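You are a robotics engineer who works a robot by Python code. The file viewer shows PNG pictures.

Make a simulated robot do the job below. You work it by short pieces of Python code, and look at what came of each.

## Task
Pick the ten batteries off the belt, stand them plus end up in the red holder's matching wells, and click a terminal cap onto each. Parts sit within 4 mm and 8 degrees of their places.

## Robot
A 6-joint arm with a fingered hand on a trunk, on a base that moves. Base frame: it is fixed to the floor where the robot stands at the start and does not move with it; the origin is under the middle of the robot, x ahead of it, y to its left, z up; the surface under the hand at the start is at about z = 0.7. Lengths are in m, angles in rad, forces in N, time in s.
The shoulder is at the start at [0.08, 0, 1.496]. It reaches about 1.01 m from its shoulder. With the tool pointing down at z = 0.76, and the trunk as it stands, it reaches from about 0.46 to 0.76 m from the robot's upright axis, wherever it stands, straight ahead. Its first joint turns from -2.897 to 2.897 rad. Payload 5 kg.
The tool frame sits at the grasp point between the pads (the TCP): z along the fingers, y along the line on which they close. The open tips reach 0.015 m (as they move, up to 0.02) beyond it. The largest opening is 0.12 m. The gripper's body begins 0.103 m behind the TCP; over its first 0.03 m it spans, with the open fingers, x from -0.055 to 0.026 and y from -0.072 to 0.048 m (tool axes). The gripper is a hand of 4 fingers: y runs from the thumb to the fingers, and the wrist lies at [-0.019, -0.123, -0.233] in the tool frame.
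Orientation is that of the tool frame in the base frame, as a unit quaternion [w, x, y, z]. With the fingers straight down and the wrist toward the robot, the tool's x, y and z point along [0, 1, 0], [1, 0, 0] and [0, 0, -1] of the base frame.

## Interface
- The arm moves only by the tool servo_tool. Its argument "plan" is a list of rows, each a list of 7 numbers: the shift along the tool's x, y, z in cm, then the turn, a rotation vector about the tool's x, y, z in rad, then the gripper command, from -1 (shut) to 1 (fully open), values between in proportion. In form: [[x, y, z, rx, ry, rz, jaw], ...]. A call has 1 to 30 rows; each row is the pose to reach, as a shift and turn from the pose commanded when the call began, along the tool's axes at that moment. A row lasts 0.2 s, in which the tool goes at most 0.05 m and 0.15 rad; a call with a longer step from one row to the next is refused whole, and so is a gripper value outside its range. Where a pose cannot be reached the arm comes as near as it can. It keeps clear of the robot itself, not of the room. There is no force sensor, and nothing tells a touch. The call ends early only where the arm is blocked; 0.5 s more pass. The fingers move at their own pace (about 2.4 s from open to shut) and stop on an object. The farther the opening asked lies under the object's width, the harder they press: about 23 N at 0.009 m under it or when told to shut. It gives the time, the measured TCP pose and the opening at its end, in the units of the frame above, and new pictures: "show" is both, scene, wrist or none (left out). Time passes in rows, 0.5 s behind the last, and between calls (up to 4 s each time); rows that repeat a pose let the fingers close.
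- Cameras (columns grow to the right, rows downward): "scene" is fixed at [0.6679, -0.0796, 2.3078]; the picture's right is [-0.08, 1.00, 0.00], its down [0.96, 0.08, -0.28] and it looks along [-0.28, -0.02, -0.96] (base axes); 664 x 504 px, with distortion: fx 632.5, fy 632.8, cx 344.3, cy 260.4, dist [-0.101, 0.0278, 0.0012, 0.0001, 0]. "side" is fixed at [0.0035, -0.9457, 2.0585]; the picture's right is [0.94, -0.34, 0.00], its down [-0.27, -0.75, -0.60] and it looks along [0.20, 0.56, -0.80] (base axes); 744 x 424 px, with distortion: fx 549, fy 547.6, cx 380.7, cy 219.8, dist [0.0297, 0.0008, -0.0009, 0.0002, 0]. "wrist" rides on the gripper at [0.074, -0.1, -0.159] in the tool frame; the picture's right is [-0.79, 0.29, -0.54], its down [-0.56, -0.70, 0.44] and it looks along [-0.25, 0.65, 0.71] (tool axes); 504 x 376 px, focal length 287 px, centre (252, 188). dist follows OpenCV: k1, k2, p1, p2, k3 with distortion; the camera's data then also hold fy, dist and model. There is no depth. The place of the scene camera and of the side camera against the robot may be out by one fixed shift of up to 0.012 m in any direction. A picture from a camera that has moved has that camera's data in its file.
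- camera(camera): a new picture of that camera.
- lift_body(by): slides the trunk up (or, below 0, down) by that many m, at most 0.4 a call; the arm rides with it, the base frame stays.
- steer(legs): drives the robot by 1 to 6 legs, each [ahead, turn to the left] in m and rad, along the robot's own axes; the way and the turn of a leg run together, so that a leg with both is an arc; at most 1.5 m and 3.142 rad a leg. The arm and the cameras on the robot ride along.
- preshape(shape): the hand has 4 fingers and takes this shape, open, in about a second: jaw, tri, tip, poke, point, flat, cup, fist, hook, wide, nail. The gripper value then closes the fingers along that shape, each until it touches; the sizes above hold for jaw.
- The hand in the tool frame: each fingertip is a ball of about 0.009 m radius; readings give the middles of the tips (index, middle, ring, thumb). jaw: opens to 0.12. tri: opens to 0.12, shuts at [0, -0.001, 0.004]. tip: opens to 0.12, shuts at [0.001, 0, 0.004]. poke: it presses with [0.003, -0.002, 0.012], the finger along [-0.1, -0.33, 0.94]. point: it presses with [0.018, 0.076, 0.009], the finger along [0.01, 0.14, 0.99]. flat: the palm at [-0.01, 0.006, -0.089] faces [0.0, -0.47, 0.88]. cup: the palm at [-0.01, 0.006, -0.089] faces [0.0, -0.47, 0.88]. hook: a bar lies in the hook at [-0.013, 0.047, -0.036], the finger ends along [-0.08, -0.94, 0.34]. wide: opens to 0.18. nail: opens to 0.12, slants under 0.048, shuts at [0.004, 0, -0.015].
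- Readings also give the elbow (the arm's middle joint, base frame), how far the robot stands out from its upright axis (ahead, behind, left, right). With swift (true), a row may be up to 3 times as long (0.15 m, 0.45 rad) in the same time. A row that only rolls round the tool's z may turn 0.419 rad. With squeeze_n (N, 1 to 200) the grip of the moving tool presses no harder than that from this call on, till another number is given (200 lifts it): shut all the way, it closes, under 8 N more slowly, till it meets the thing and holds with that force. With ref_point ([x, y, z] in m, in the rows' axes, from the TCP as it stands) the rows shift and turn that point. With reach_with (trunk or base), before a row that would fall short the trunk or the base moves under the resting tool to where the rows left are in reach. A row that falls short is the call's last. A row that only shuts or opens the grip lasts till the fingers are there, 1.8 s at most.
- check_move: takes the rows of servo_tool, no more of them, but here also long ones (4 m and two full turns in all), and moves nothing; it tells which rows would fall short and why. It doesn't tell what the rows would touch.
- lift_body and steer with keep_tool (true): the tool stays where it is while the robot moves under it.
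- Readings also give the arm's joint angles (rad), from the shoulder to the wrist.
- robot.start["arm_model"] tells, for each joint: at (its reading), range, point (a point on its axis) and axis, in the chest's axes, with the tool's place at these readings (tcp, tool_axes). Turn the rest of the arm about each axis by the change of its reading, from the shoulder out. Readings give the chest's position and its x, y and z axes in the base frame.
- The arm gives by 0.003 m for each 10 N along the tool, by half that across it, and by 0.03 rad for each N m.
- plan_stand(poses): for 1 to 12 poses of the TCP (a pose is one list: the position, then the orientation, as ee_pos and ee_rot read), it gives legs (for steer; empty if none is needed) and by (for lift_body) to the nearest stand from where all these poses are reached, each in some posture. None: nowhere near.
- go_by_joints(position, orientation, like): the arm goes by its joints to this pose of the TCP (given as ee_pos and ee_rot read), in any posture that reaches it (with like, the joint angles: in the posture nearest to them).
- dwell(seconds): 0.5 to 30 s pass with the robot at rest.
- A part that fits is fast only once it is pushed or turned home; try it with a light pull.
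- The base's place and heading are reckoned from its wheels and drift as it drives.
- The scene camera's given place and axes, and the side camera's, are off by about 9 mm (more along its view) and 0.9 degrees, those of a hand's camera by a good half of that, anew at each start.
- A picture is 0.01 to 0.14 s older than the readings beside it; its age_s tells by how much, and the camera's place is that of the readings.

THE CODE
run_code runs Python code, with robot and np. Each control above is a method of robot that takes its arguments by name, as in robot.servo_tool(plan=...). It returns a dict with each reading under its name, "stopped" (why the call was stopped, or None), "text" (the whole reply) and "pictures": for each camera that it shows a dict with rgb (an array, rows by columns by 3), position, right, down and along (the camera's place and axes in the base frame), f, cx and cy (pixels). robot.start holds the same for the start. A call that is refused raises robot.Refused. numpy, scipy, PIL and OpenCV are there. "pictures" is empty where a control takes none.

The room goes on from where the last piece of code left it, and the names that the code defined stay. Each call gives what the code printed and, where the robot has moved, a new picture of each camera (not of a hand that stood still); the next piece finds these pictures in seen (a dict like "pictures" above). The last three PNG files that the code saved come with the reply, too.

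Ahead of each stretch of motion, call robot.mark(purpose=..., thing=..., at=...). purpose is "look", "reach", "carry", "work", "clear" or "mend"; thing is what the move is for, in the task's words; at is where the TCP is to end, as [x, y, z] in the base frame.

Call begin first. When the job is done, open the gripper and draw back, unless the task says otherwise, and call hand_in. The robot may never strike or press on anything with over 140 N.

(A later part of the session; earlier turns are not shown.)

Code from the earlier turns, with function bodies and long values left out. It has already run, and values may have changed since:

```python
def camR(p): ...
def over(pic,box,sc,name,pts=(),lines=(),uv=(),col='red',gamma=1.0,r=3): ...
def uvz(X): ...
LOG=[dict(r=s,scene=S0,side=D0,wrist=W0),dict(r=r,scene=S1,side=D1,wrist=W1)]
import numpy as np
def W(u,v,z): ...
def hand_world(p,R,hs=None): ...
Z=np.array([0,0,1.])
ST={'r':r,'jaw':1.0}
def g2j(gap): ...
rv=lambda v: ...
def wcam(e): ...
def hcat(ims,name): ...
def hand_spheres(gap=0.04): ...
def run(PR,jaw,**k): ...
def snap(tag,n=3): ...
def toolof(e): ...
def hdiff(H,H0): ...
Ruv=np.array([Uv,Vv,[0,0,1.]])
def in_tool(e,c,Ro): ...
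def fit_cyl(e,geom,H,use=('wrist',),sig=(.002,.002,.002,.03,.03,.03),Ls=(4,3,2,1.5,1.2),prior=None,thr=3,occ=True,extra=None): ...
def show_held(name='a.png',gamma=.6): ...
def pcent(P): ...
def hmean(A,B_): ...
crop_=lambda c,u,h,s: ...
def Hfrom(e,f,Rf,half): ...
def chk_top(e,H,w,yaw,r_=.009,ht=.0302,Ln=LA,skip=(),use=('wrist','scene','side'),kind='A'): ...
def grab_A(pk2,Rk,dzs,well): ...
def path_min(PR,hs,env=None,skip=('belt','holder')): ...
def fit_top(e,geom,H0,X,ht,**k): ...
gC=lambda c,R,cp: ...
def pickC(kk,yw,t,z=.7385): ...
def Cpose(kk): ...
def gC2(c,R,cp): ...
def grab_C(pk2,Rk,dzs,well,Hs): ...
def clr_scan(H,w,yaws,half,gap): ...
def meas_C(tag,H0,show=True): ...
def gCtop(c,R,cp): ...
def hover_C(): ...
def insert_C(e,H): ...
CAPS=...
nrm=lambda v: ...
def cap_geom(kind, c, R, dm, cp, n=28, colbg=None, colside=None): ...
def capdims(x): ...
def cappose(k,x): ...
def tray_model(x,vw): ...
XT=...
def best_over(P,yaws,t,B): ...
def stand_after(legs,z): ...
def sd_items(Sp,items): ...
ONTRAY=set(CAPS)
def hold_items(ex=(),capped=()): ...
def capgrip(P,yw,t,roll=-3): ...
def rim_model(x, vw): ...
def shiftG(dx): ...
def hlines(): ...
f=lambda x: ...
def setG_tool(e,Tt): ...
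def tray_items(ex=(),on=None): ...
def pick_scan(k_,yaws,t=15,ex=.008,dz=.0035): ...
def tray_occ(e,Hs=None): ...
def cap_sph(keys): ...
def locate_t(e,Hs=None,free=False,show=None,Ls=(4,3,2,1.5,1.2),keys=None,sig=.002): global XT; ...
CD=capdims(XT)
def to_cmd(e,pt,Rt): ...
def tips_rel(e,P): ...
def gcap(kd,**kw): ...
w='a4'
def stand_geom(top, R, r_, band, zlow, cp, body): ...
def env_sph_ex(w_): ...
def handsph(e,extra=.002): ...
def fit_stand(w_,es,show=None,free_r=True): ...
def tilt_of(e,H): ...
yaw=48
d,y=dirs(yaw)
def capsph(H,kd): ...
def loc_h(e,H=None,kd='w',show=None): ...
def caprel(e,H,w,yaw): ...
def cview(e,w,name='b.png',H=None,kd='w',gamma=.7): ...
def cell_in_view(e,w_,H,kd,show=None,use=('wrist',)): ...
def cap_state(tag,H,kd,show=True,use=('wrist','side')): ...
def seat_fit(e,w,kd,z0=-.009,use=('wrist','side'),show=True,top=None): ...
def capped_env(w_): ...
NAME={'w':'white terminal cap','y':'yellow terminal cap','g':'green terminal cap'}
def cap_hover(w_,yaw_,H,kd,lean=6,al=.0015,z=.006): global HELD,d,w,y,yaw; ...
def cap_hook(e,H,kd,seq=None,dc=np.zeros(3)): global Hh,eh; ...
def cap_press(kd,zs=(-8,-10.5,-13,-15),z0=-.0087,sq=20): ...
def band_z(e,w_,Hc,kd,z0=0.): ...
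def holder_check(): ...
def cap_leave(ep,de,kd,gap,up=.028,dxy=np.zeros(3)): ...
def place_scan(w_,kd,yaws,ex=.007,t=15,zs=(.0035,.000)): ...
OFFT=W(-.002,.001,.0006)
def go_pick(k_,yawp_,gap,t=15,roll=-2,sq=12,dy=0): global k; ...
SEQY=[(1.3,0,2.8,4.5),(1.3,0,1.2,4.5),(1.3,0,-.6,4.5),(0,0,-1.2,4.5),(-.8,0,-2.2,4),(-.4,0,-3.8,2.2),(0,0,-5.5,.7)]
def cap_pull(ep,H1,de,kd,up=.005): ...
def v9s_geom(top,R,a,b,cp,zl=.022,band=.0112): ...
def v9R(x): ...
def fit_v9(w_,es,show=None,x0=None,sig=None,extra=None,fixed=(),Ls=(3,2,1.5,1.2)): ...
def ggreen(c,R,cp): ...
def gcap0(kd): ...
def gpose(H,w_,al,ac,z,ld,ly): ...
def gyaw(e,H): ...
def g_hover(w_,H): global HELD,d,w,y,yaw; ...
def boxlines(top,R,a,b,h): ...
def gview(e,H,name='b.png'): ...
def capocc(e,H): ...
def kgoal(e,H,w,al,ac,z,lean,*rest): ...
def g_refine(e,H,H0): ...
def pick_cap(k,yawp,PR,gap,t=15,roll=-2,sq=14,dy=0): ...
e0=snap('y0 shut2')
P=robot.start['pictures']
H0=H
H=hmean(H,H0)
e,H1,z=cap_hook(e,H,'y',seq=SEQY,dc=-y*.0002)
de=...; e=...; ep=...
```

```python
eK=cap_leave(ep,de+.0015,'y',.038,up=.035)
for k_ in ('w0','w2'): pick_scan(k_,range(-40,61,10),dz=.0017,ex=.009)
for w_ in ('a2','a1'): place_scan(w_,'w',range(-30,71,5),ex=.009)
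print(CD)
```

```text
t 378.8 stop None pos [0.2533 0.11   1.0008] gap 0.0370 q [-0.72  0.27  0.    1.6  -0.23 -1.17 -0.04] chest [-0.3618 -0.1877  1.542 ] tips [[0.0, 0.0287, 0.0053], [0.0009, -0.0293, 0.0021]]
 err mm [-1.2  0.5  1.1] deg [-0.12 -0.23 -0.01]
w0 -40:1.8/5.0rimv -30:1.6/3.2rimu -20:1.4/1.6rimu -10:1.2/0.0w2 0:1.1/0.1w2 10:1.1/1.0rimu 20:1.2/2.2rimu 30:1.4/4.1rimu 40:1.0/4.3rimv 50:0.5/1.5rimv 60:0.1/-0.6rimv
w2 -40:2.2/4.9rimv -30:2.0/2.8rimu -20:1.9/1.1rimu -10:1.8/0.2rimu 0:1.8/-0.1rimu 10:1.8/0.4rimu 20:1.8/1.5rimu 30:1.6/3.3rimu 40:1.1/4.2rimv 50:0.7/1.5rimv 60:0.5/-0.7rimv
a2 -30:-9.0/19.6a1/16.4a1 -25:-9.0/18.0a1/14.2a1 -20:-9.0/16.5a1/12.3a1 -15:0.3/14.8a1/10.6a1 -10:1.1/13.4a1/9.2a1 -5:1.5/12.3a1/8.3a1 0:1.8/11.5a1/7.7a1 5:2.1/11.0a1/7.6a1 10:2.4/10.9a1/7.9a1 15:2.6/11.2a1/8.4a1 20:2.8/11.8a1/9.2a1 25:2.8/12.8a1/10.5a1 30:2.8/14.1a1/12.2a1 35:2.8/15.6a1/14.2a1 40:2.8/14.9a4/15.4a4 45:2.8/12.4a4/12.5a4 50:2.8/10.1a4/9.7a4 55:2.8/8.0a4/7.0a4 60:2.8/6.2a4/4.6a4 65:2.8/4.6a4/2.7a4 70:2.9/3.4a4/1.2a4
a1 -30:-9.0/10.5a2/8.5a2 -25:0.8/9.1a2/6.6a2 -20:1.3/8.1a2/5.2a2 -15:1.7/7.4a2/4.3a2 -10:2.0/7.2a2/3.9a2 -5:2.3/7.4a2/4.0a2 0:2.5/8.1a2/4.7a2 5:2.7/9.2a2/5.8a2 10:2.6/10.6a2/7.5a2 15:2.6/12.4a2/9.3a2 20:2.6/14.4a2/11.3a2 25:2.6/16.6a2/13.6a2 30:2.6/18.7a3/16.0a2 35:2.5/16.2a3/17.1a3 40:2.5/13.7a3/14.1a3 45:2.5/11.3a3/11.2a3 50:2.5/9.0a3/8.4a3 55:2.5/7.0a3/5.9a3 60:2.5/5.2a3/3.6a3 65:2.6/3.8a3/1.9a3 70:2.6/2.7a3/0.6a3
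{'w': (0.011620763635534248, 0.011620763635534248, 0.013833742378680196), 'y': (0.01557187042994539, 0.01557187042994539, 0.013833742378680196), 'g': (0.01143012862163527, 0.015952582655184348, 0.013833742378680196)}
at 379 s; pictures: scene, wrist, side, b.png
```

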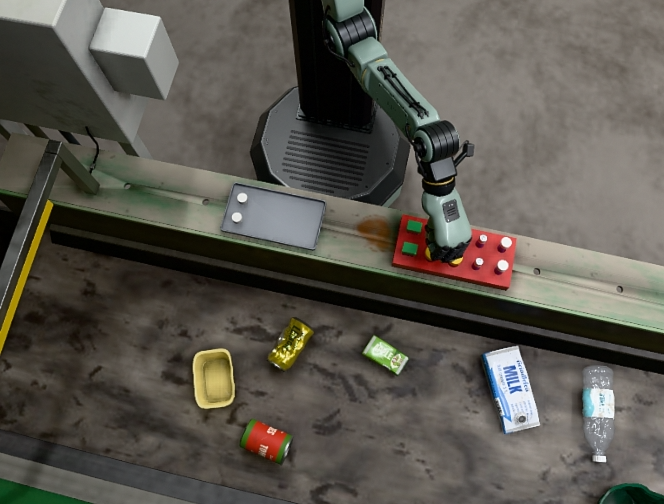

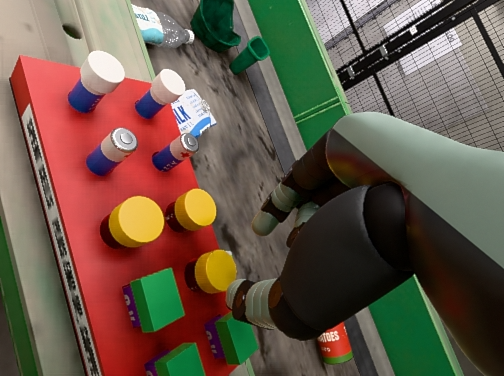

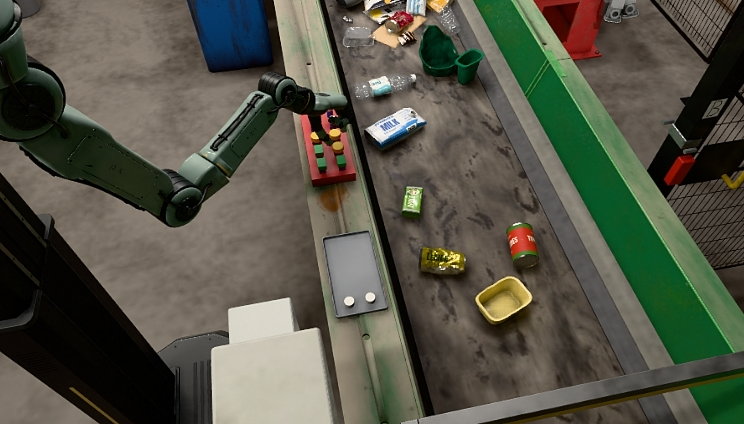

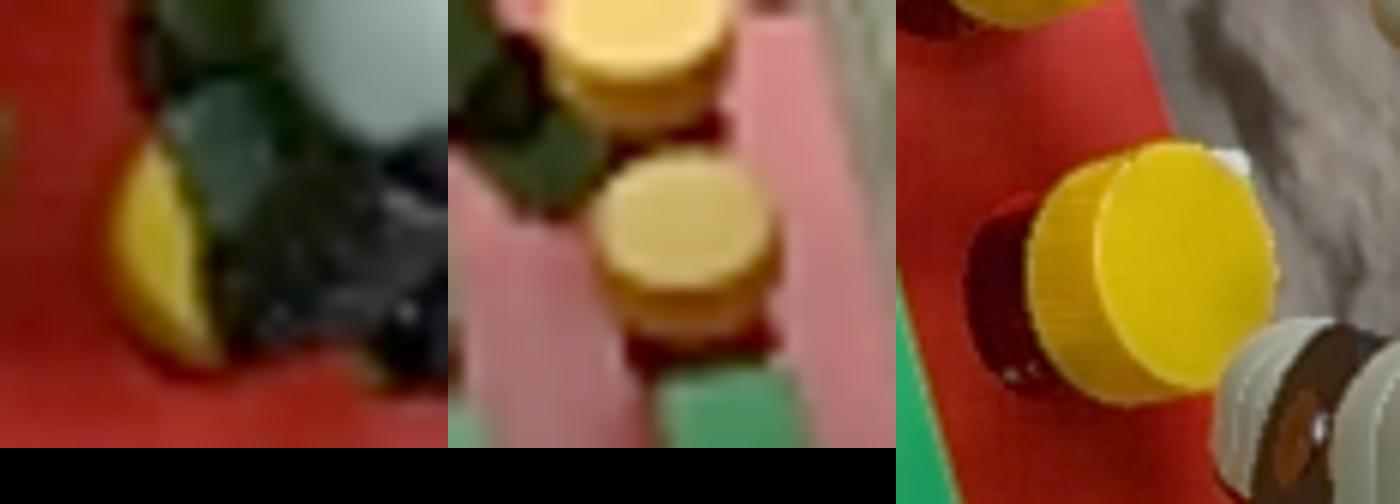

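```python
OFFB=Ruv.T@np.array([-.0026,.0011,.0010])
def pick_cap(k,yawp,PR,gap,t=15,roll=-2,sq=14,dy=0):
    kd=CAPS[k][2]; Pc,Rc=cappose(k,XT); robot.mark(purpose='reach',thing=NAME[kd],at=list(map(float,Pc+Z*.003)))
    run(PR,g2j(gap)); e=snap(k+' hover'); locate_t(e,Ls=(5,4,3,2,1.5,1.2),show='c.png')
    H0=in_tool(e,Pc,Rc); H1=fit_cyl(e,gcap0(kd),H0,use=('wrist',),Ls=(2,1.5,1.2),sig=(.001,.001,.0002,.002,.002,.03)); dP=toolof(e)[1]@(H1['c']-H0['c']); print('  own cap offset',np.round(1000*Ruv@dP,1))
    assert np.linalg.norm(dP)<.0015 and np.linalg.norm(toolof(e)[0]-e['cmd'][0])<.006
    pt,Rt=capgrip(Pc-Z*.0017,yawp,t,roll=roll); pk,Rk=to_cmd(e,pt+Rt[:,1]*dy,Rt); pk=pk+.6*(toolof(e)[0]-e['cmd'][0]-OFFB); h=ST['cmd'][0][2]-pk[2]
    r=run([(pk+Z*dz,Rk) for dz in (h*.72,h*.38,h*.13,.0006,0)]+[(pk,Rk)],[g2j(gap)]*5+[-1],squeeze_n=sq)
    ONTRAY.discard(k); e0=snap(k+' shut'); e0['contact']=True
    if ONTRAY: locate_t(e0,Hs=[np.r_[0,0,.009,CD[kd][1]+.003]],Ls=(4,3,2,1.5,1.2))
    else: locate_t(e0,keys=[k],Ls=(4,3,2,1.5,1.2))
    H0=in_tool(e0,Pc,Rc); H1=fit_cyl(e0,gcap0(kd),H0,use=('wrist','side'),Ls=(2.5,2,1.5,1.2),sig=(.001,.001,.0004,.015,.015,.05)); print(hdiff(H1,H0)); show_held('a.png')
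    globals()['yawp']=yawp; print(tips_rel(e0,toolof(e0)[0]+toolof(e0)[1]@H1['c']))
    return e0,H1
e0,H=go_pick('w2',32,.031)
```

```text
q goal [ 0.32  0.01  0.    1.77  0.4  -1.17 -1.01] cost 0.16 rows 16 arm (0.062, 'cbox', 6, 15) hand (0.008, 'tray', 0, 15) col 0.067 jm 0.68 q4min 1.62 |q6|min 1.17
  mid-path rows 80 arm (0.061, 'cbox', 6, 79) hand (0.028, 'in_c1', 0, 0) col 0.068 jm 0.68 q4min 1.61 |q6|min 1.18
16 (0.02527522197816005, 'tray', 0, 13)
t 382.3 stop None pos [ 0.1921 -0.35    0.9412] gap 0.0305 q [ 0.33  0.    0.    1.78  0.4  -1.18 -1.02] chest [-0.3616 -0.1879  1.542 ] tips [[0.0019, 0.0259, 0.0048], [0.0001, -0.0254, 0.0031]]
 err mm [-3.1 -1.6  1. ] deg [0.24 0.13 0.12]
  fit [(37, 0.17)]
  locate_t corr mm [ 0.6  3.  -1.1] [ 0.5  0.  -0.2] sd [0.29 0.21 0.49] tool-cmd [-2.   0.6 -0.3]
  fit [(16, 0.89)]
  own cap offset [ 0.1  0.2 -0. ]
t 384.8 stop None pos [ 0.1933 -0.3497  0.921 ] gap 0.0000 q [ 0.32 -0.01  0.    1.72  0.41 -1.11 -1.04] chest [-0.362  -0.1878  1.542 ] tips [[0.0023, 0.0067, 0.0052], [0.0, -0.0103, 0.0045]]
 err mm [-2.2 -1.4  1.7] deg [ 0.09 -0.15 -0.04]
  fit [(40, 0.14)]
  locate_t corr mm [-0.5  2.7 -1.2] [ 0.4 -0.  -0.1] sd [0.28 0.21 0.42] tool-cmd [-2.1  1.4  0. ]
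  fit [(19, 1.0), (14, 0.58)]
c [-0.001   0.0007  0.0022] d_mm [-0.8  2.1  0.2] d_deg [-1.   0.7  3.2]
[[ -2.4   6.2  -3.6]
 [ -0.3 -10.9  -2.9]]
at 385 s; pictures: scene, wrist, side, c.png, a.png
```

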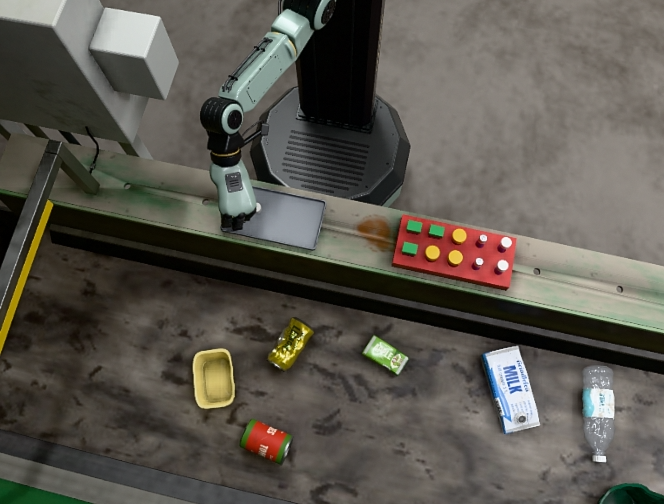

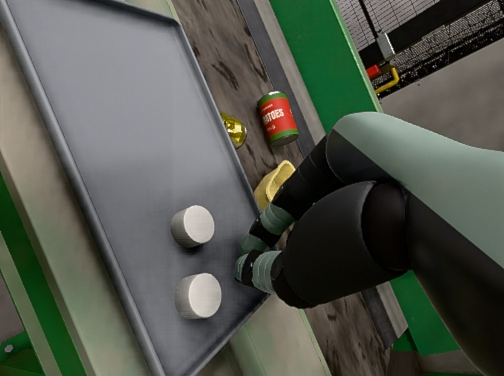

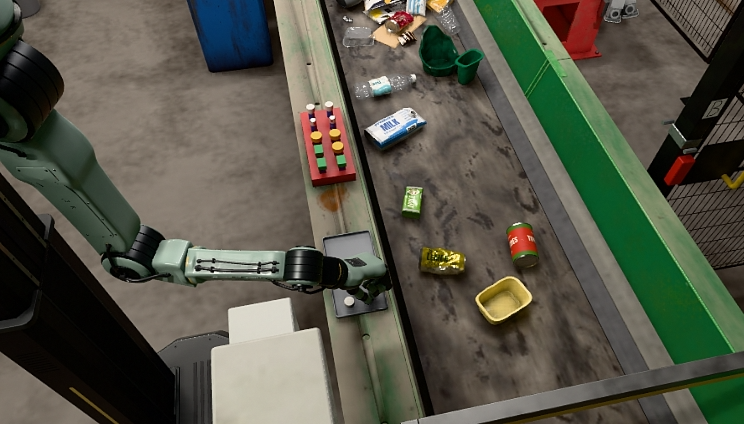

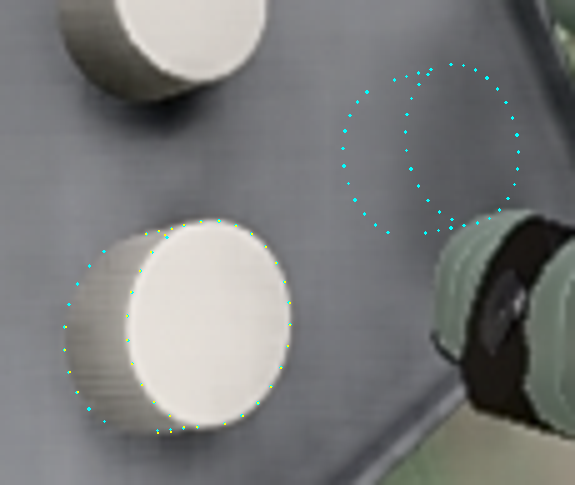

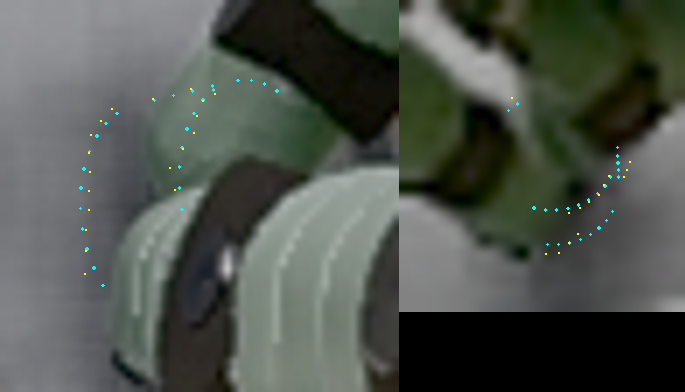

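```python
eA,eB,eC=LOG[-3],LOG[-2],LOG[-1]; print([x_['tag'] for x_ in (eA,eB,eC)])
from PIL import Image
rows=[]
for c,bx,s in (('scene',(205,165,345,265),4),('side',(305,220,405,330),4)):
    rows.append(np.hstack([np.asarray(Image.fromarray(np.clip(x_[c]['rgb'],0,255).astype(np.uint8)).crop(bx).resize(((bx[2]-bx[0])*s,(bx[3]-bx[1])*s),Image.BICUBIC)) for x_ in (eA,eB,eC)]))
Wd=max(r.shape[1] for r in rows); Image.fromarray(np.vstack([np.pad(r,((0,0),(0,Wd-r.shape[1]),(0,0))) for r in rows])).save('a.png')
Image.fromarray(np.hstack([np.clip(x_['wrist']['rgb'],0,255).astype(np.uint8) for x_ in (eB,eC)])).resize((1512,564)).save('b.png')
print(CAPS, XT)
holder_check()
```

```text
['c1 capped', 'w2 hover', 'w2 shut']
{'w0': (0, 0, 'w'), 'g0': (0, 1, 'g'), 'y0': (0, 2, 'y'), 'w1': (0, 3, 'w'), 'y1': (0, 4, 'y'), 'w2': (1, 0, 'w'), 'g1': (1, 1, 'g'), 'y2': (1, 2, 'y'), 'w3': (1, 3, 'w'), 'g2': (1, 4, 'g')} [ 0.2063 -0.2433  0.05    0.0409 -0.0013  0.9175  0.0116  0.0156  0.0114  0.016   0.0138]
  fit [(183, 0.2), (157, 0.22)]
holder shift [0.01 0.38 0.  ] yaw mrad 1.1
at 385 s; pictures: a.png, b.png
```

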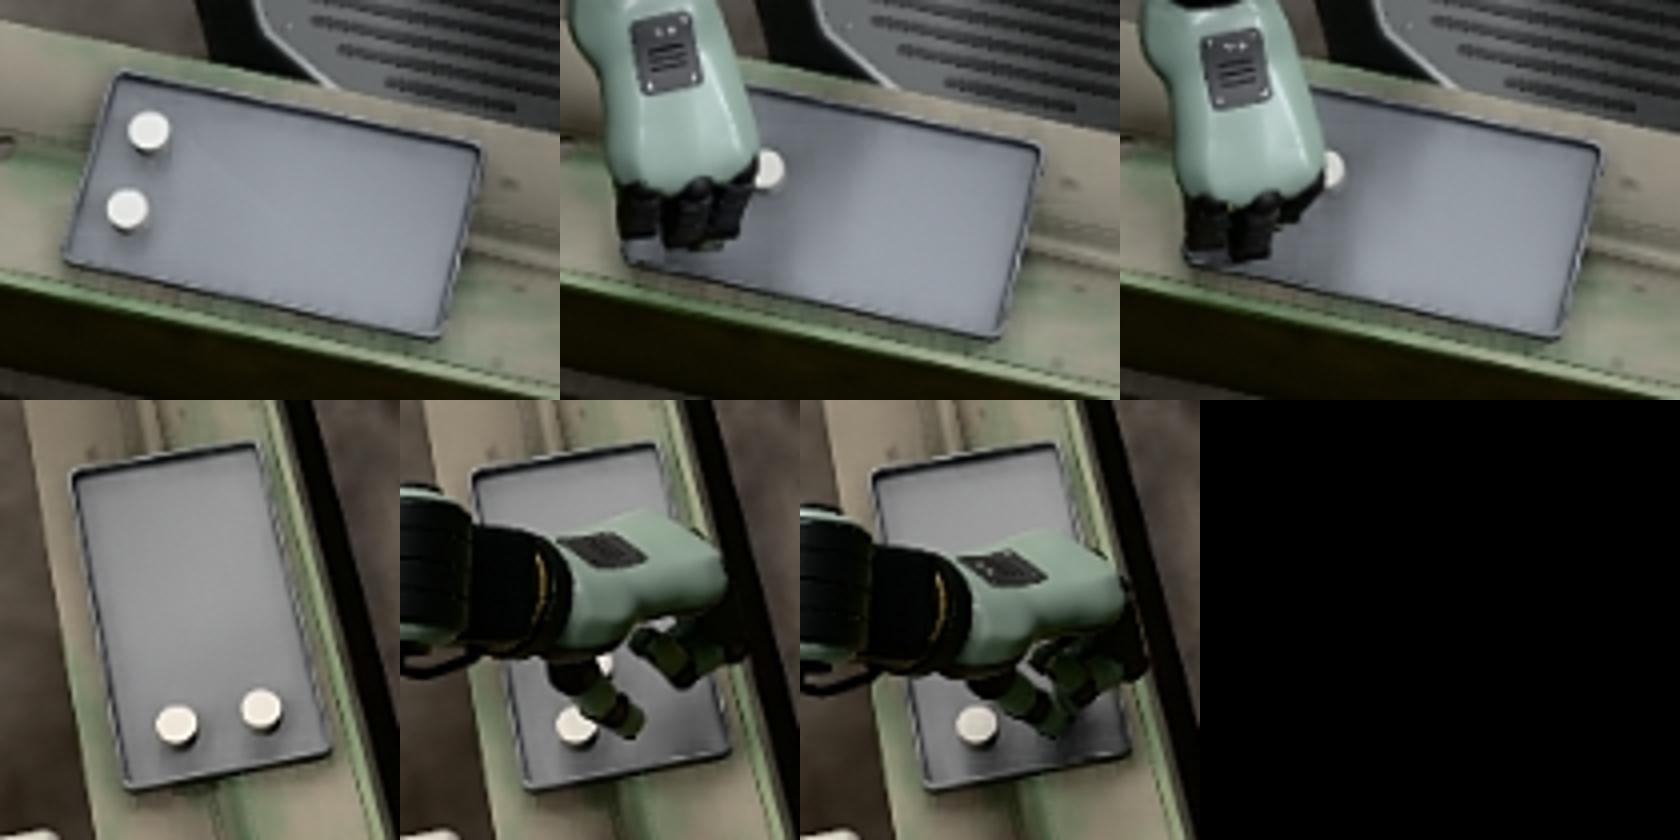

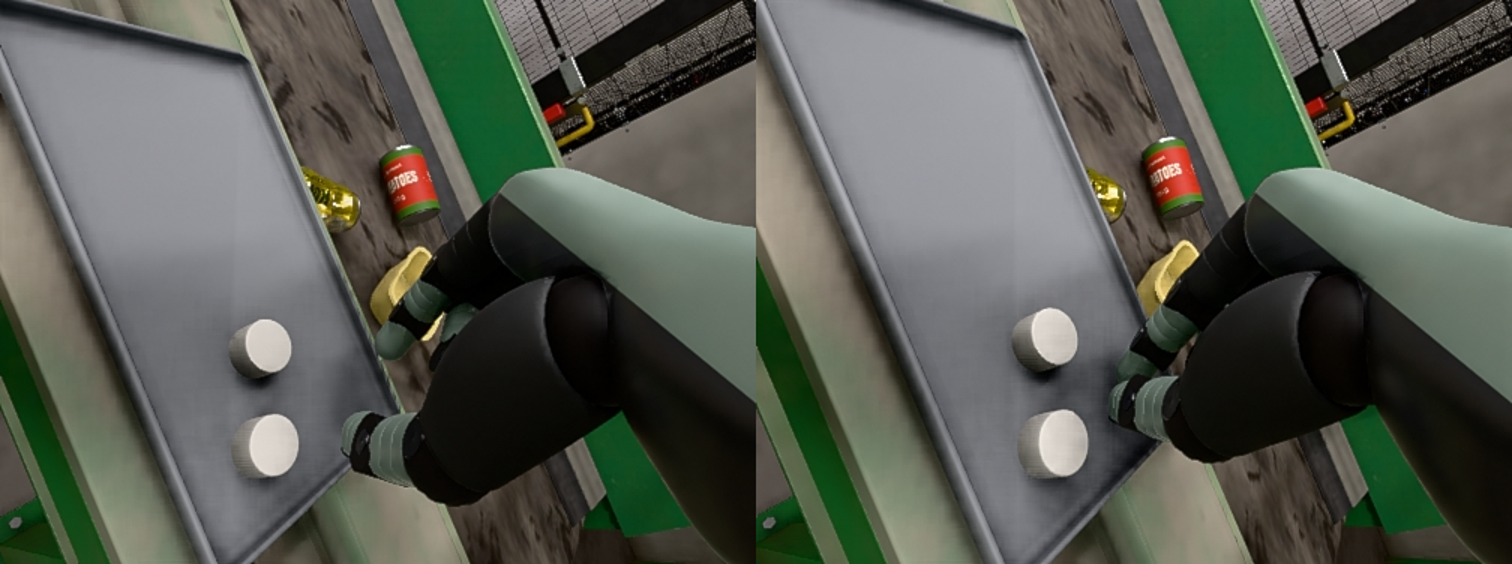

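```python
ONTRAY.add('w2')
def ray_z(cam,px,zz):
    dv=camR(cam).T@np.array([(px[0]-cam['cx'])/cam['f'],(px[1]-cam['cy'])/cam['f'],1]) if False else np.array(cam['right'])*(px[0]-cam['cx'])/cam['f']+np.array(cam['down'])*(px[1]-cam['cy'])/cam['f']+np.array(cam['along'])
    o=np.array(cam['position']); return o+dv*(zz-o[2])/dv[2]
Pw,Rc=cappose('w2',XT); est=[]
for e_,px in ((eC,(198,224)),(eB,(178,231))):
    Pg=ray_z(wcam(e_),px,Pw[2]); H0=in_tool(e_,Pg,Rc)
    H1=fit_cyl(e_,gcap0('w'),H0,use=('wrist',),Ls=(6,5,4,3,2,1.5,1.2),sig=(.004,.004,.004,.01,.01,.03)); Pn=toolof(e_)[0]+toolof(e_)[1]@H1['c']
    o=np.array(wcam(e_)['position']); Pz=o+(Pn-o)*(Pw[2]-o[2])/(Pn-o)[2]; est.append(Pz)
    print(np.round(uvz(Pg),4),np.round(uvz(Pn),4),np.round(uvz(Pz),4),'axis',np.round(toolof(e_)[1]@H1['R'][:,2],3))
show_held('a.png')
Pn=np.mean(est,0); loc=Rc.T@(Pn-W(XT[0],XT[1],XT[5])); print('moved by mm',1000*Ruv@(Pn-Pw),1000*np.linalg.norm(Pn-Pw))
CAPS['w2']=(loc[0]/XT[2]+.5,loc[1]/XT[3]+2,'w'); print(CAPS['w2'],cappose('w2',XT)[0]-Pn)
for k_ in ('w0','w2'): pick_scan(k_,range(-40,61,10),dz=.0017,ex=.008)
```

```text
fit [(52, 0.1)]
[ 0.1962 -0.288   0.9175] [ 0.1977 -0.2879  0.917 ] [ 0.1973 -0.2879  0.9175] axis [0.    0.007 1.   ]
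  fit [(54, 0.1)]
[ 0.196  -0.2885  0.9175] [ 0.1977 -0.2879  0.9169] [ 0.1973 -0.2879  0.9175] axis [-0.     0.011  1.   ]
moved by mm [-33.8255  37.2767   0.    ] 50.336039019000644
(0.32217883317728113, 0.9098968673469532, 'w') [0. 0. 0.]
w0 -40:1.8/5.3rimv -30:1.6/3.6rimu -20:1.4/2.1rimu -10:1.2/1.2rimu 0:1.1/1.0rimu 10:1.1/1.5rimu 20:1.2/2.7rimu 30:1.4/1.9w2 40:1.0/-1.9w2 50:0.5/-3.9w2 60:0.1/-5.9w2
w2 -40:2.0/20.8w0 -30:1.8/18.6rimu -20:1.7/16.5rimu -10:1.5/15.1rimu 0:1.3/14.4rimu 10:1.3/11.5w0 20:1.3/7.4w0 30:1.5/3.5w0 40:1.6/-0.0w0 50:1.4/-2.8w0 60:1.0/-4.3w0
at 385 s; pictures: a.png
```

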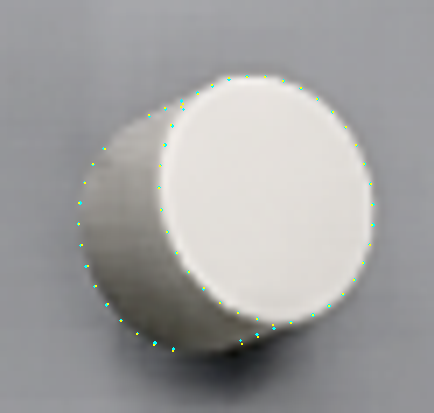

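```python
def cap_here(e,Pc,Rc,kd):
    # is the cap really where it should be? (brightness of its top against the tray)
    c=wcam(e); q=Pc-np.array(c['position']); u=c['cx']+c['f']*(q@np.array(c['right']))/(q@np.array(c['along'])); v=c['cy']+c['f']*(q@np.array(c['down']))/(q@np.array(c['along']))
    m=e['wrist']['rgb'][int(v)-4:int(v)+3,int(u)-3:int(u)+4].reshape(-1,3).mean(0); print('  top colour',np.round(m)); return m.min()>150
print(cap_here(eB,cappose('w2',XT)[0],None,'w'),cap_here(eB,Pw,None,'w'))
def pick_cap(k,yawp,PR,gap,t=15,roll=-2,sq=14,dy=0,purpose='reach'):
    kd=CAPS[k][2]; Pc,Rc=cappose(k,XT); robot.mark(purpose=purpose,thing=NAME[kd],at=list(map(float,Pc+Z*.003)))
    run(PR,g2j(gap)); e=snap(k+' hover'); locate_t(e,Ls=(5,4,3,2,1.5,1.2),show='c.png'); assert cap_here(e,Pc,Rc,kd)
    H0=in_tool(e,Pc,Rc); H1=fit_cyl(e,gcap0(kd),H0,use=('wrist',),Ls=(2,1.5,1.2),sig=(.001,.001,.0002,.002,.002,.03)); dP=toolof(e)[1]@(H1['c']-H0['c']); print('  own cap offset',np.round(1000*Ruv@dP,1))
    assert np.linalg.norm(dP)<.0015 and np.linalg.norm(toolof(e)[0]-e['cmd'][0])<.006
    pt,Rt=capgrip(Pc-Z*.0017,yawp,t,roll=roll); pk,Rk=to_cmd(e,pt+Rt[:,1]*dy,Rt); pk=pk+.6*(toolof(e)[0]-e['cmd'][0]-OFFB); h=ST['cmd'][0][2]-pk[2]
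    r=run([(pk+Z*dz,Rk) for dz in (h*.72,h*.38,h*.13,.0006,0)]+[(pk,Rk)],[g2j(gap)]*5+[-1],squeeze_n=sq)
    ONTRAY.discard(k); e0=snap(k+' shut'); e0['contact']=True
    if ONTRAY: locate_t(e0,Hs=[np.r_[0,0,.009,CD[kd][1]+.003]],Ls=(4,3,2,1.5,1.2))
    else: locate_t(e0,keys=[k],Ls=(4,3,2,1.5,1.2))
    H0=in_tool(e0,Pc,Rc); H1=fit_cyl(e0,gcap0(kd),H0,use=('wrist','side'),Ls=(2.5,2,1.5,1.2),sig=(.001,.001,.0004,.015,.015,.05)); print(hdiff(H1,H0)); show_held('a.png')
    globals()['yawp']=yawp; print(tips_rel(e0,toolof(e0)[0]+toolof(e0)[1]@H1['c']))
    return e0,H1
from scipy.spatial.transform import Rotation as Rot_
k='w2'; yp_=18; p0_,R0_=ST['cmd']; pt_,Rt_=capgrip(cappose(k,XT)[0]-Z*.0017,yp_,15,roll=-2); hov_=pt_-OFFT+Z*.021; D_xy=(hov_-p0_)*[1,1,0]; rr_=Rot_.from_matrix(Rt_@R0_.T).as_rotvec()
PR=[(p0_+D_xy*s+Z*h,rv(rr_*s)@R0_) for s,h in ((0,.010),(.08,.022),(.38,.028),(.72,.028),(.94,.0245))]+[(hov_,Rt_)]
for p_,R_ in PR: print(np.round(uvz(p_),4),sd_items(hand_world(p_+OFFT,R_,hand_spheres(.031)),tray_items()))
cl_=min(sd_items(hand_world(p_+OFFT,R_,hand_spheres(.031)),tray_items())[0] for p_,R_ in PR); assert cl_>.004
e0,H=pick_cap(k,yp_,PR,.031,sq=12,purpose='mend')
```

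```text
top colour [211. 204. 197.]
  top colour [69. 70. 74.]
True False
[ 0.234  -0.3252  0.9293] (0.009682857717036175, 'rimu1', 9)
[ 0.2312 -0.3223  0.9413] (0.016850636215790225, 'w0', 0)
[ 0.221  -0.3112  0.9473] (0.016542400374914473, 'w0', 0)
[ 0.2095 -0.2986  0.9473] (0.016729186132250776, 'w0', 0)
[ 0.202  -0.2904  0.9438] (0.015032559395388473, 'w2', 0)
[ 0.2    -0.2882  0.9402] (0.01232248721871812, 'w2', 0)
t 386.4 stop None pos [ 0.1649 -0.3073  0.9416] gap 0.0297 q [ 0.15 -0.14  0.    1.92  0.12 -1.06 -0.57] chest [-0.3619 -0.1877  1.542 ] tips [[0.0008, 0.0235, 0.0046], [-0.0001, -0.025, 0.0036]]
 err mm [-1.9 -0.2  1.4] deg [-0.17 -0.15 -0.42]
  fit [(49, 0.24)]
  locate_t corr mm [ 0.1  0.8 -1.6] [0.2 0.  0.4] sd [0.24 0.25 0.32] tool-cmd [-0.8  0.6 -0.8]
  top colour [154. 150. 144.]
Traceback (most recent call last):
  File "code207", line 24, in <module>
    e0,H=pick_cap(k,yp_,PR,.031,sq=12,purpose='mend')
         ~~~~~~~~^^^^^^^^^^^^^^^^^^^^^^^^^^^^^^^^^^^^
  File "code207", line 8, in pick_cap
    run(PR,g2j(gap)); e=snap(k+' hover'); locate_t(e,Ls=(5,4,3,2,1.5,1.2),show='c.png'); assert cap_here(e,Pc,Rc,kd)
                                                                                                ~~~~~~~~^^^^^^^^^^^^
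AssertionError
at 386 s; pictures: scene, wrist, side, c.png
```

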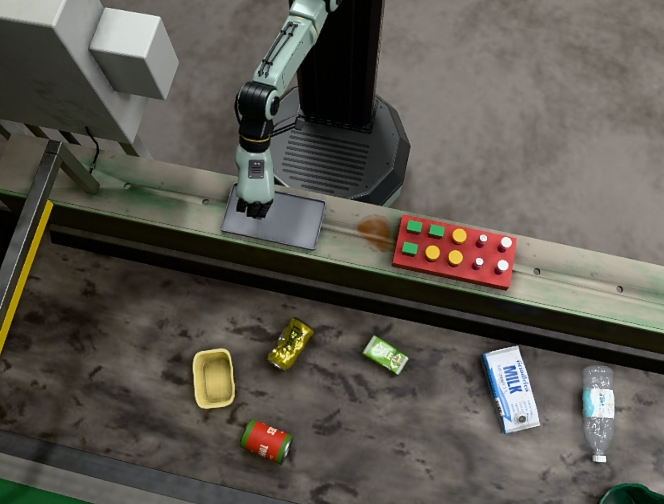

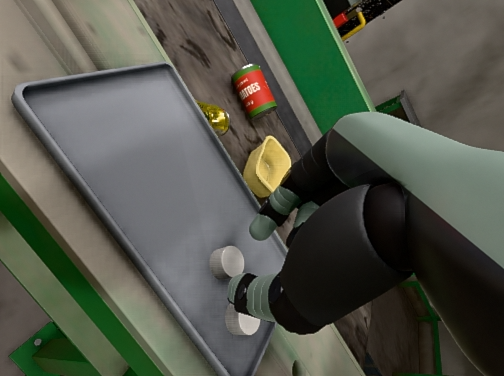

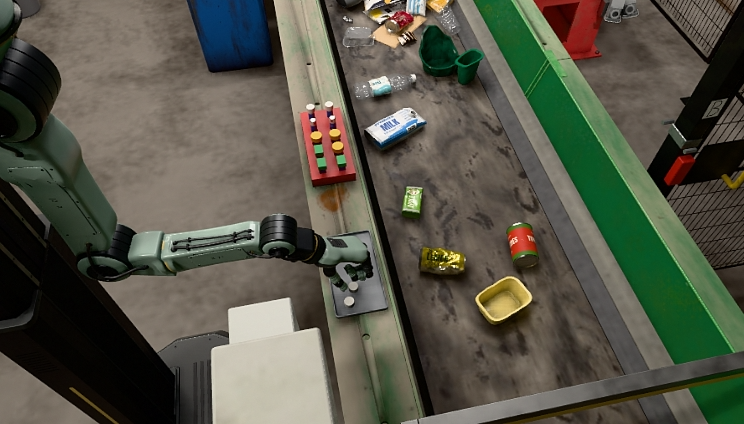

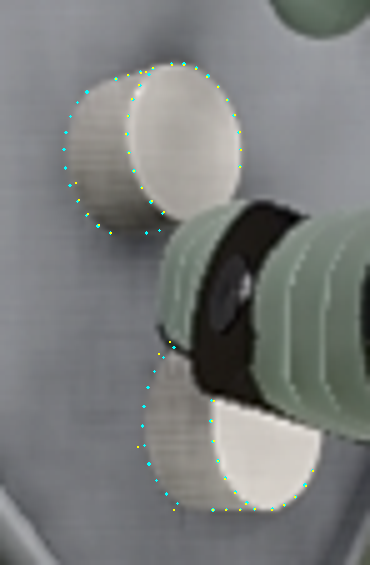

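```python
def pick_down(k,yawp,e,gap,t=15,roll=-2,sq=12,dy=0):
    kd=CAPS[k][2]; Pc,Rc=cappose(k,XT)
    H0=in_tool(e,Pc,Rc); H1=fit_cyl(e,gcap0(kd),H0,use=('wrist',),Ls=(2,1.5,1.2),sig=(.001,.001,.0002,.002,.002,.03)); dP=toolof(e)[1]@(H1['c']-H0['c']); print('  own cap offset',np.round(1000*Ruv@dP,1))
    assert np.linalg.norm(dP)<.0015 and np.linalg.norm(toolof(e)[0]-e['cmd'][0])<.006
    pt,Rt=capgrip(Pc-Z*.0017,yawp,t,roll=roll); pk,Rk=to_cmd(e,pt+Rt[:,1]*dy,Rt); pk=pk+.6*(toolof(e)[0]-e['cmd'][0]-OFFB); h=ST['cmd'][0][2]-pk[2]
    r=run([(pk+Z*dz,Rk) for dz in (h*.72,h*.38,h*.13,.0006,0)]+[(pk,Rk)],[g2j(gap)]*5+[-1],squeeze_n=sq)
    ONTRAY.discard(k); e0=snap(k+' shut'); e0['contact']=True
    locate_t(e0,keys=sorted(ONTRAY|{k}),Ls=(4,3,2,1.5,1.2))
    H0=in_tool(e0,Pc,Rc); H1=fit_cyl(e0,gcap0(kd),H0,use=('wrist','side'),Ls=(2.5,2,1.5,1.2),sig=(.001,.001,.0004,.015,.015,.05)); print(hdiff(H1,H0)); show_held('a.png')
    globals()['yawp']=yawp; print(tips_rel(e0,toolof(e0)[0]+toolof(e0)[1]@H1['c']))
    return e0,H1
def pick_cap(k,yawp,PR,gap,t=15,roll=-2,sq=12,dy=0):
    kd=CAPS[k][2]; Pc,Rc=cappose(k,XT); robot.mark(purpose='reach',thing=NAME[kd],at=list(map(float,Pc+Z*.003)))
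    run(PR,g2j(gap)); e=snap(k+' hover'); locate_t(e,Ls=(5,4,3,2,1.5,1.2),show='c.png'); assert cap_here(e,Pc,Rc,kd)
    return pick_down(k,yawp,e,gap,t,roll,sq,dy)
def cap_here(e,Pc,Rc,kd):
    c=wcam(e); q=Pc-np.array(c['position']); u=c['cx']+c['f']*(q@np.array(c['right']))/(q@np.array(c['along'])); v=c['cy']+c['f']*(q@np.array(c['down']))/(q@np.array(c['along']))
    m=e['wrist']['rgb'][int(v)-4:int(v)+3,int(u)-3:int(u)+4].reshape(-1,3).mean(0); print('  top colour',np.round(m)); return m.min()>110 and m[0]>m[2]
e0,H=pick_down('w2',yp_,LOG[-1],.031)
```

```text
fit [(48, 0.3)]
  own cap offset [ 0.2 -0.1 -0.1]
t 388.8 stop None pos [ 0.1632 -0.3074  0.9203] gap 0.0213 q [ 0.16 -0.14  0.    1.86  0.13 -1.01 -0.59] chest [-0.362  -0.1878  1.542 ] tips [[0.0002, 0.0188, 0.0047], [-0.0009, -0.0187, 0.0034]]
 err mm [-3.5 -0.4  0.8] deg [-0.07  0.03 -0.15]
  fit [(27, 0.33)]
  locate_t corr mm [ 1.1  1.4 -1.3] [ 0.7 -0.  -0.1] sd [0.36 0.3  0.41] tool-cmd [-2.3  0.8 -0.7]
  fit [(36, 0.22), (32, 0.38)]
c [-0.0004 -0.0001  0.0017] d_mm [-0.3  0.4  0.3] d_deg [ 0.4 -0.8  2.4]
[[ -0.   19.   -2.5]
 [  1.1 -18.6  -2.1]]
at 389 s; pictures: scene, wrist, side, a.png
```

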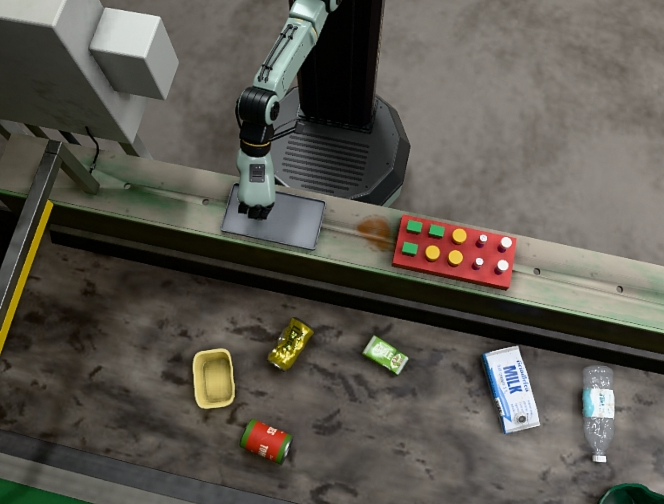

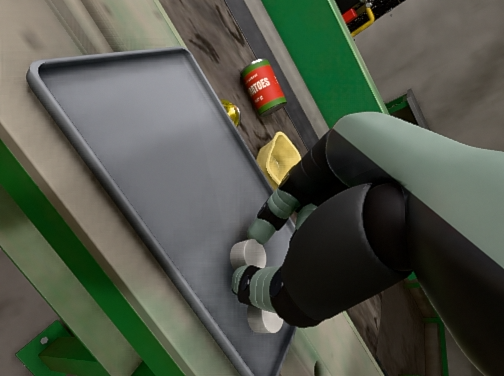

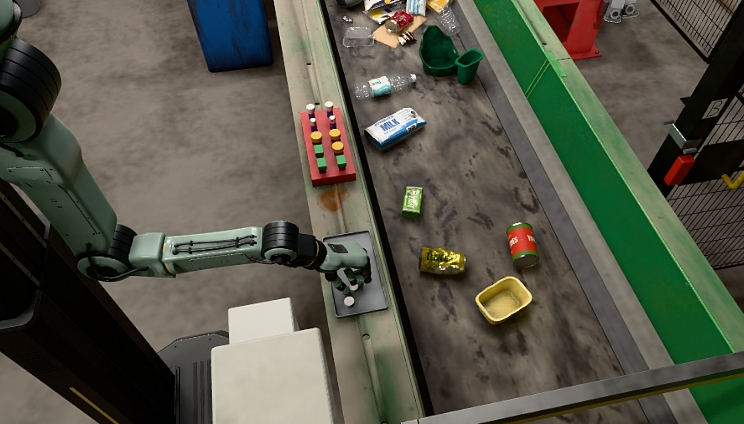

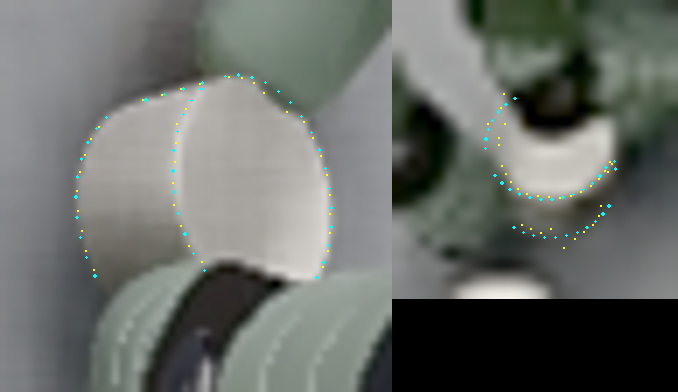

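```python
H0=H; e,H=cap_hover('a2',35,H0,'w')
```

```text
q goal [-0.82  0.48  0.    1.28 -0.27 -1.12  0.2 ] cost 0.20 rows 20 arm (0.127, 'cbox', 6, 0) hand (-0.016, 'tray', 54, 0) col 0.047 jm 0.61 q4min 1.28 |q6|min 1.03
  mid-path rows 80 arm (0.127, 'cbox', 6, 0) hand (0.008, 'tray', 54, 0) col 0.048 jm 0.60 q4min 1.34 |q6|min 1.10
20 (0.01887313871491392, 'in_a2', 54, 13)
t 393.3 stop None pos [0.2732 0.2062 0.9915] gap 0.0177 q [-0.82  0.47  0.    1.28 -0.28 -1.12  0.22] chest [-0.3617 -0.1875  1.542 ] tips [[0.0019, 0.0185, 0.0055], [-0.0003, -0.019, 0.0045]]
 err mm [-0.5 -0.4 -0.1] deg [-0.02  0.01 -0.4 ]
  locate n 97 corr mm [-0.   1.1  1. ] [0.9 0.5 0.2] sd [0.12 0.18 0.29] tool-cmd [-0.5  0.4  1.2]
  fit [(36, 0.42), (45, 0.45)]
c [-0.0016  0.0002  0.0039] d_mm [-1.2  0.3  2.3] d_deg [-0.2  2.   0.2]
rim along,across,z mm [3.  1.7 4. ] lean [ 8.  -0.4] | rim along,across,z mm [1.9 1.3 6. ] lean [ 6.1 -0.1]
  fit [(35, 0.36), (27, 0.08)]
  cell top shift (along,across,z) [ 0.1 -0.2  0.1] lean [-0.2  0.3] sd [0.24 0.14 0.21]
at 393 s; pictures: scene, wrist, side, a.png, b.png
```

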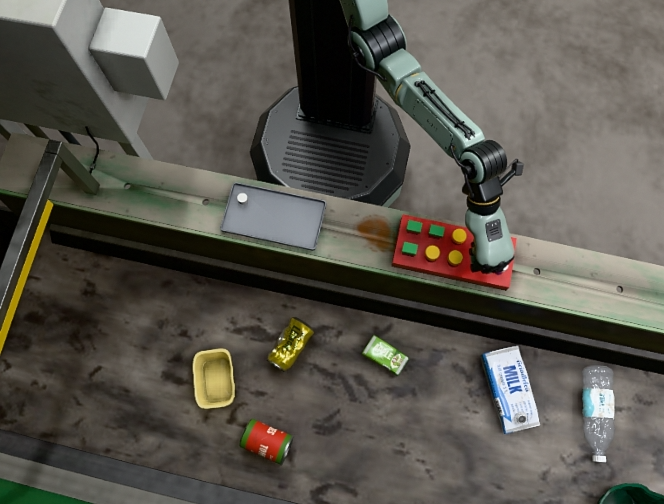

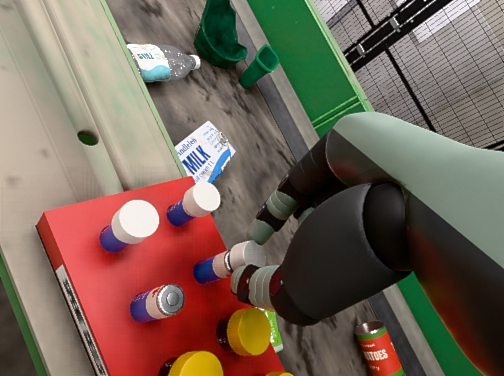

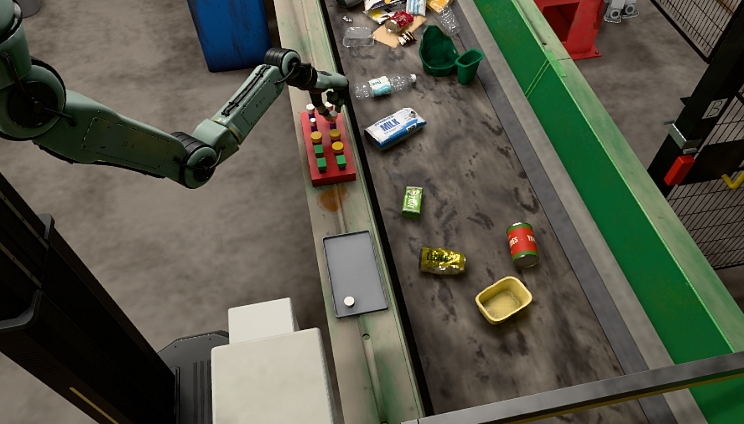

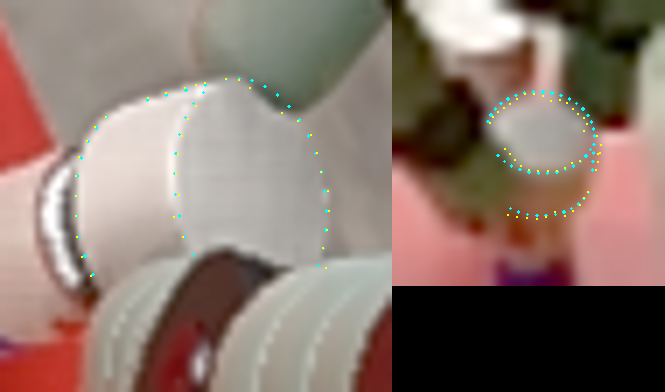

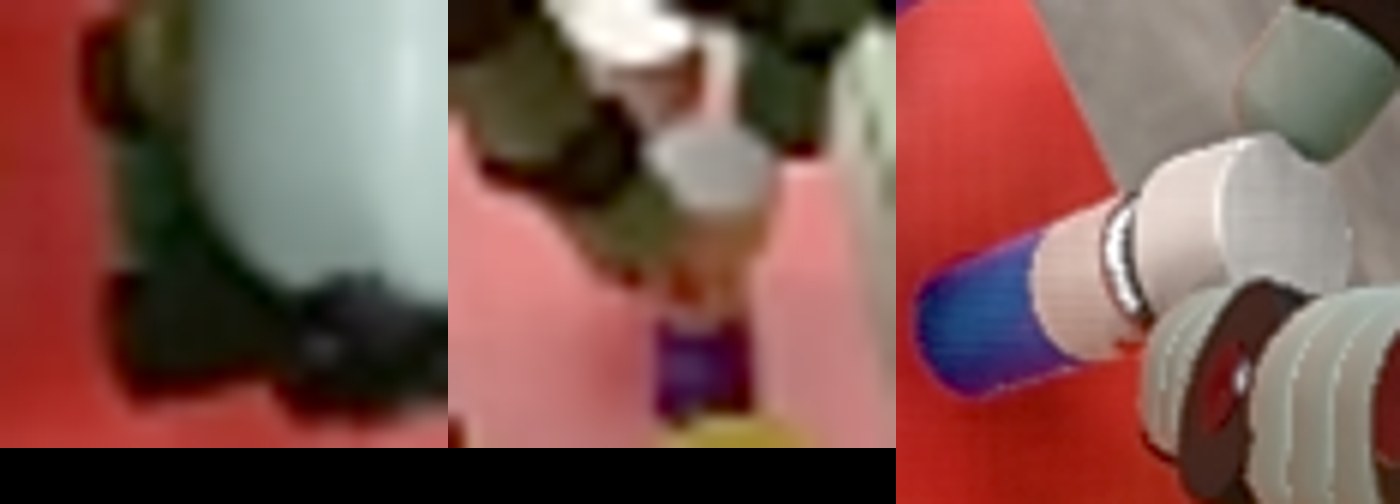

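```python
Hw=fit_cyl(e,gcap0('w'),H0,use=('wrist',),Ls=(2.5,2,1.5,1.2),sig=(.0006,.0006,.0003,.02,.02,.04)); print(hdiff(Hw,H0),caprel(e,Hw,w,yaw))
Hw0=fit_cyl(e0,gcap0('w'),H0,use=('wrist',),Ls=(2.5,2,1.5,1.2),sig=(.0006,.0006,.0003,.02,.02,.04)); print(hdiff(Hw0,H0))
hcat([over(wcam(x_),(215,220,285,290),12,None,gamma=1.) for x_ in (e0,e)],'b.png')
```

```text
fit [(37, 0.3)]
c [-0.0008 -0.0011  0.0018] d_mm [-0.4 -1.1  0.1] d_deg [-0.5  2.6  0.8] rim along,across,z mm [1.6 0.4 6. ] lean [ 8.6 -0.8]
  fit [(40, 0.27)]
c [-0.0004  0.      0.0019] d_mm [-0.   0.1  0.2] d_deg [ 0.5 -0.7  1. ]
at 393 s; pictures: b.png
```

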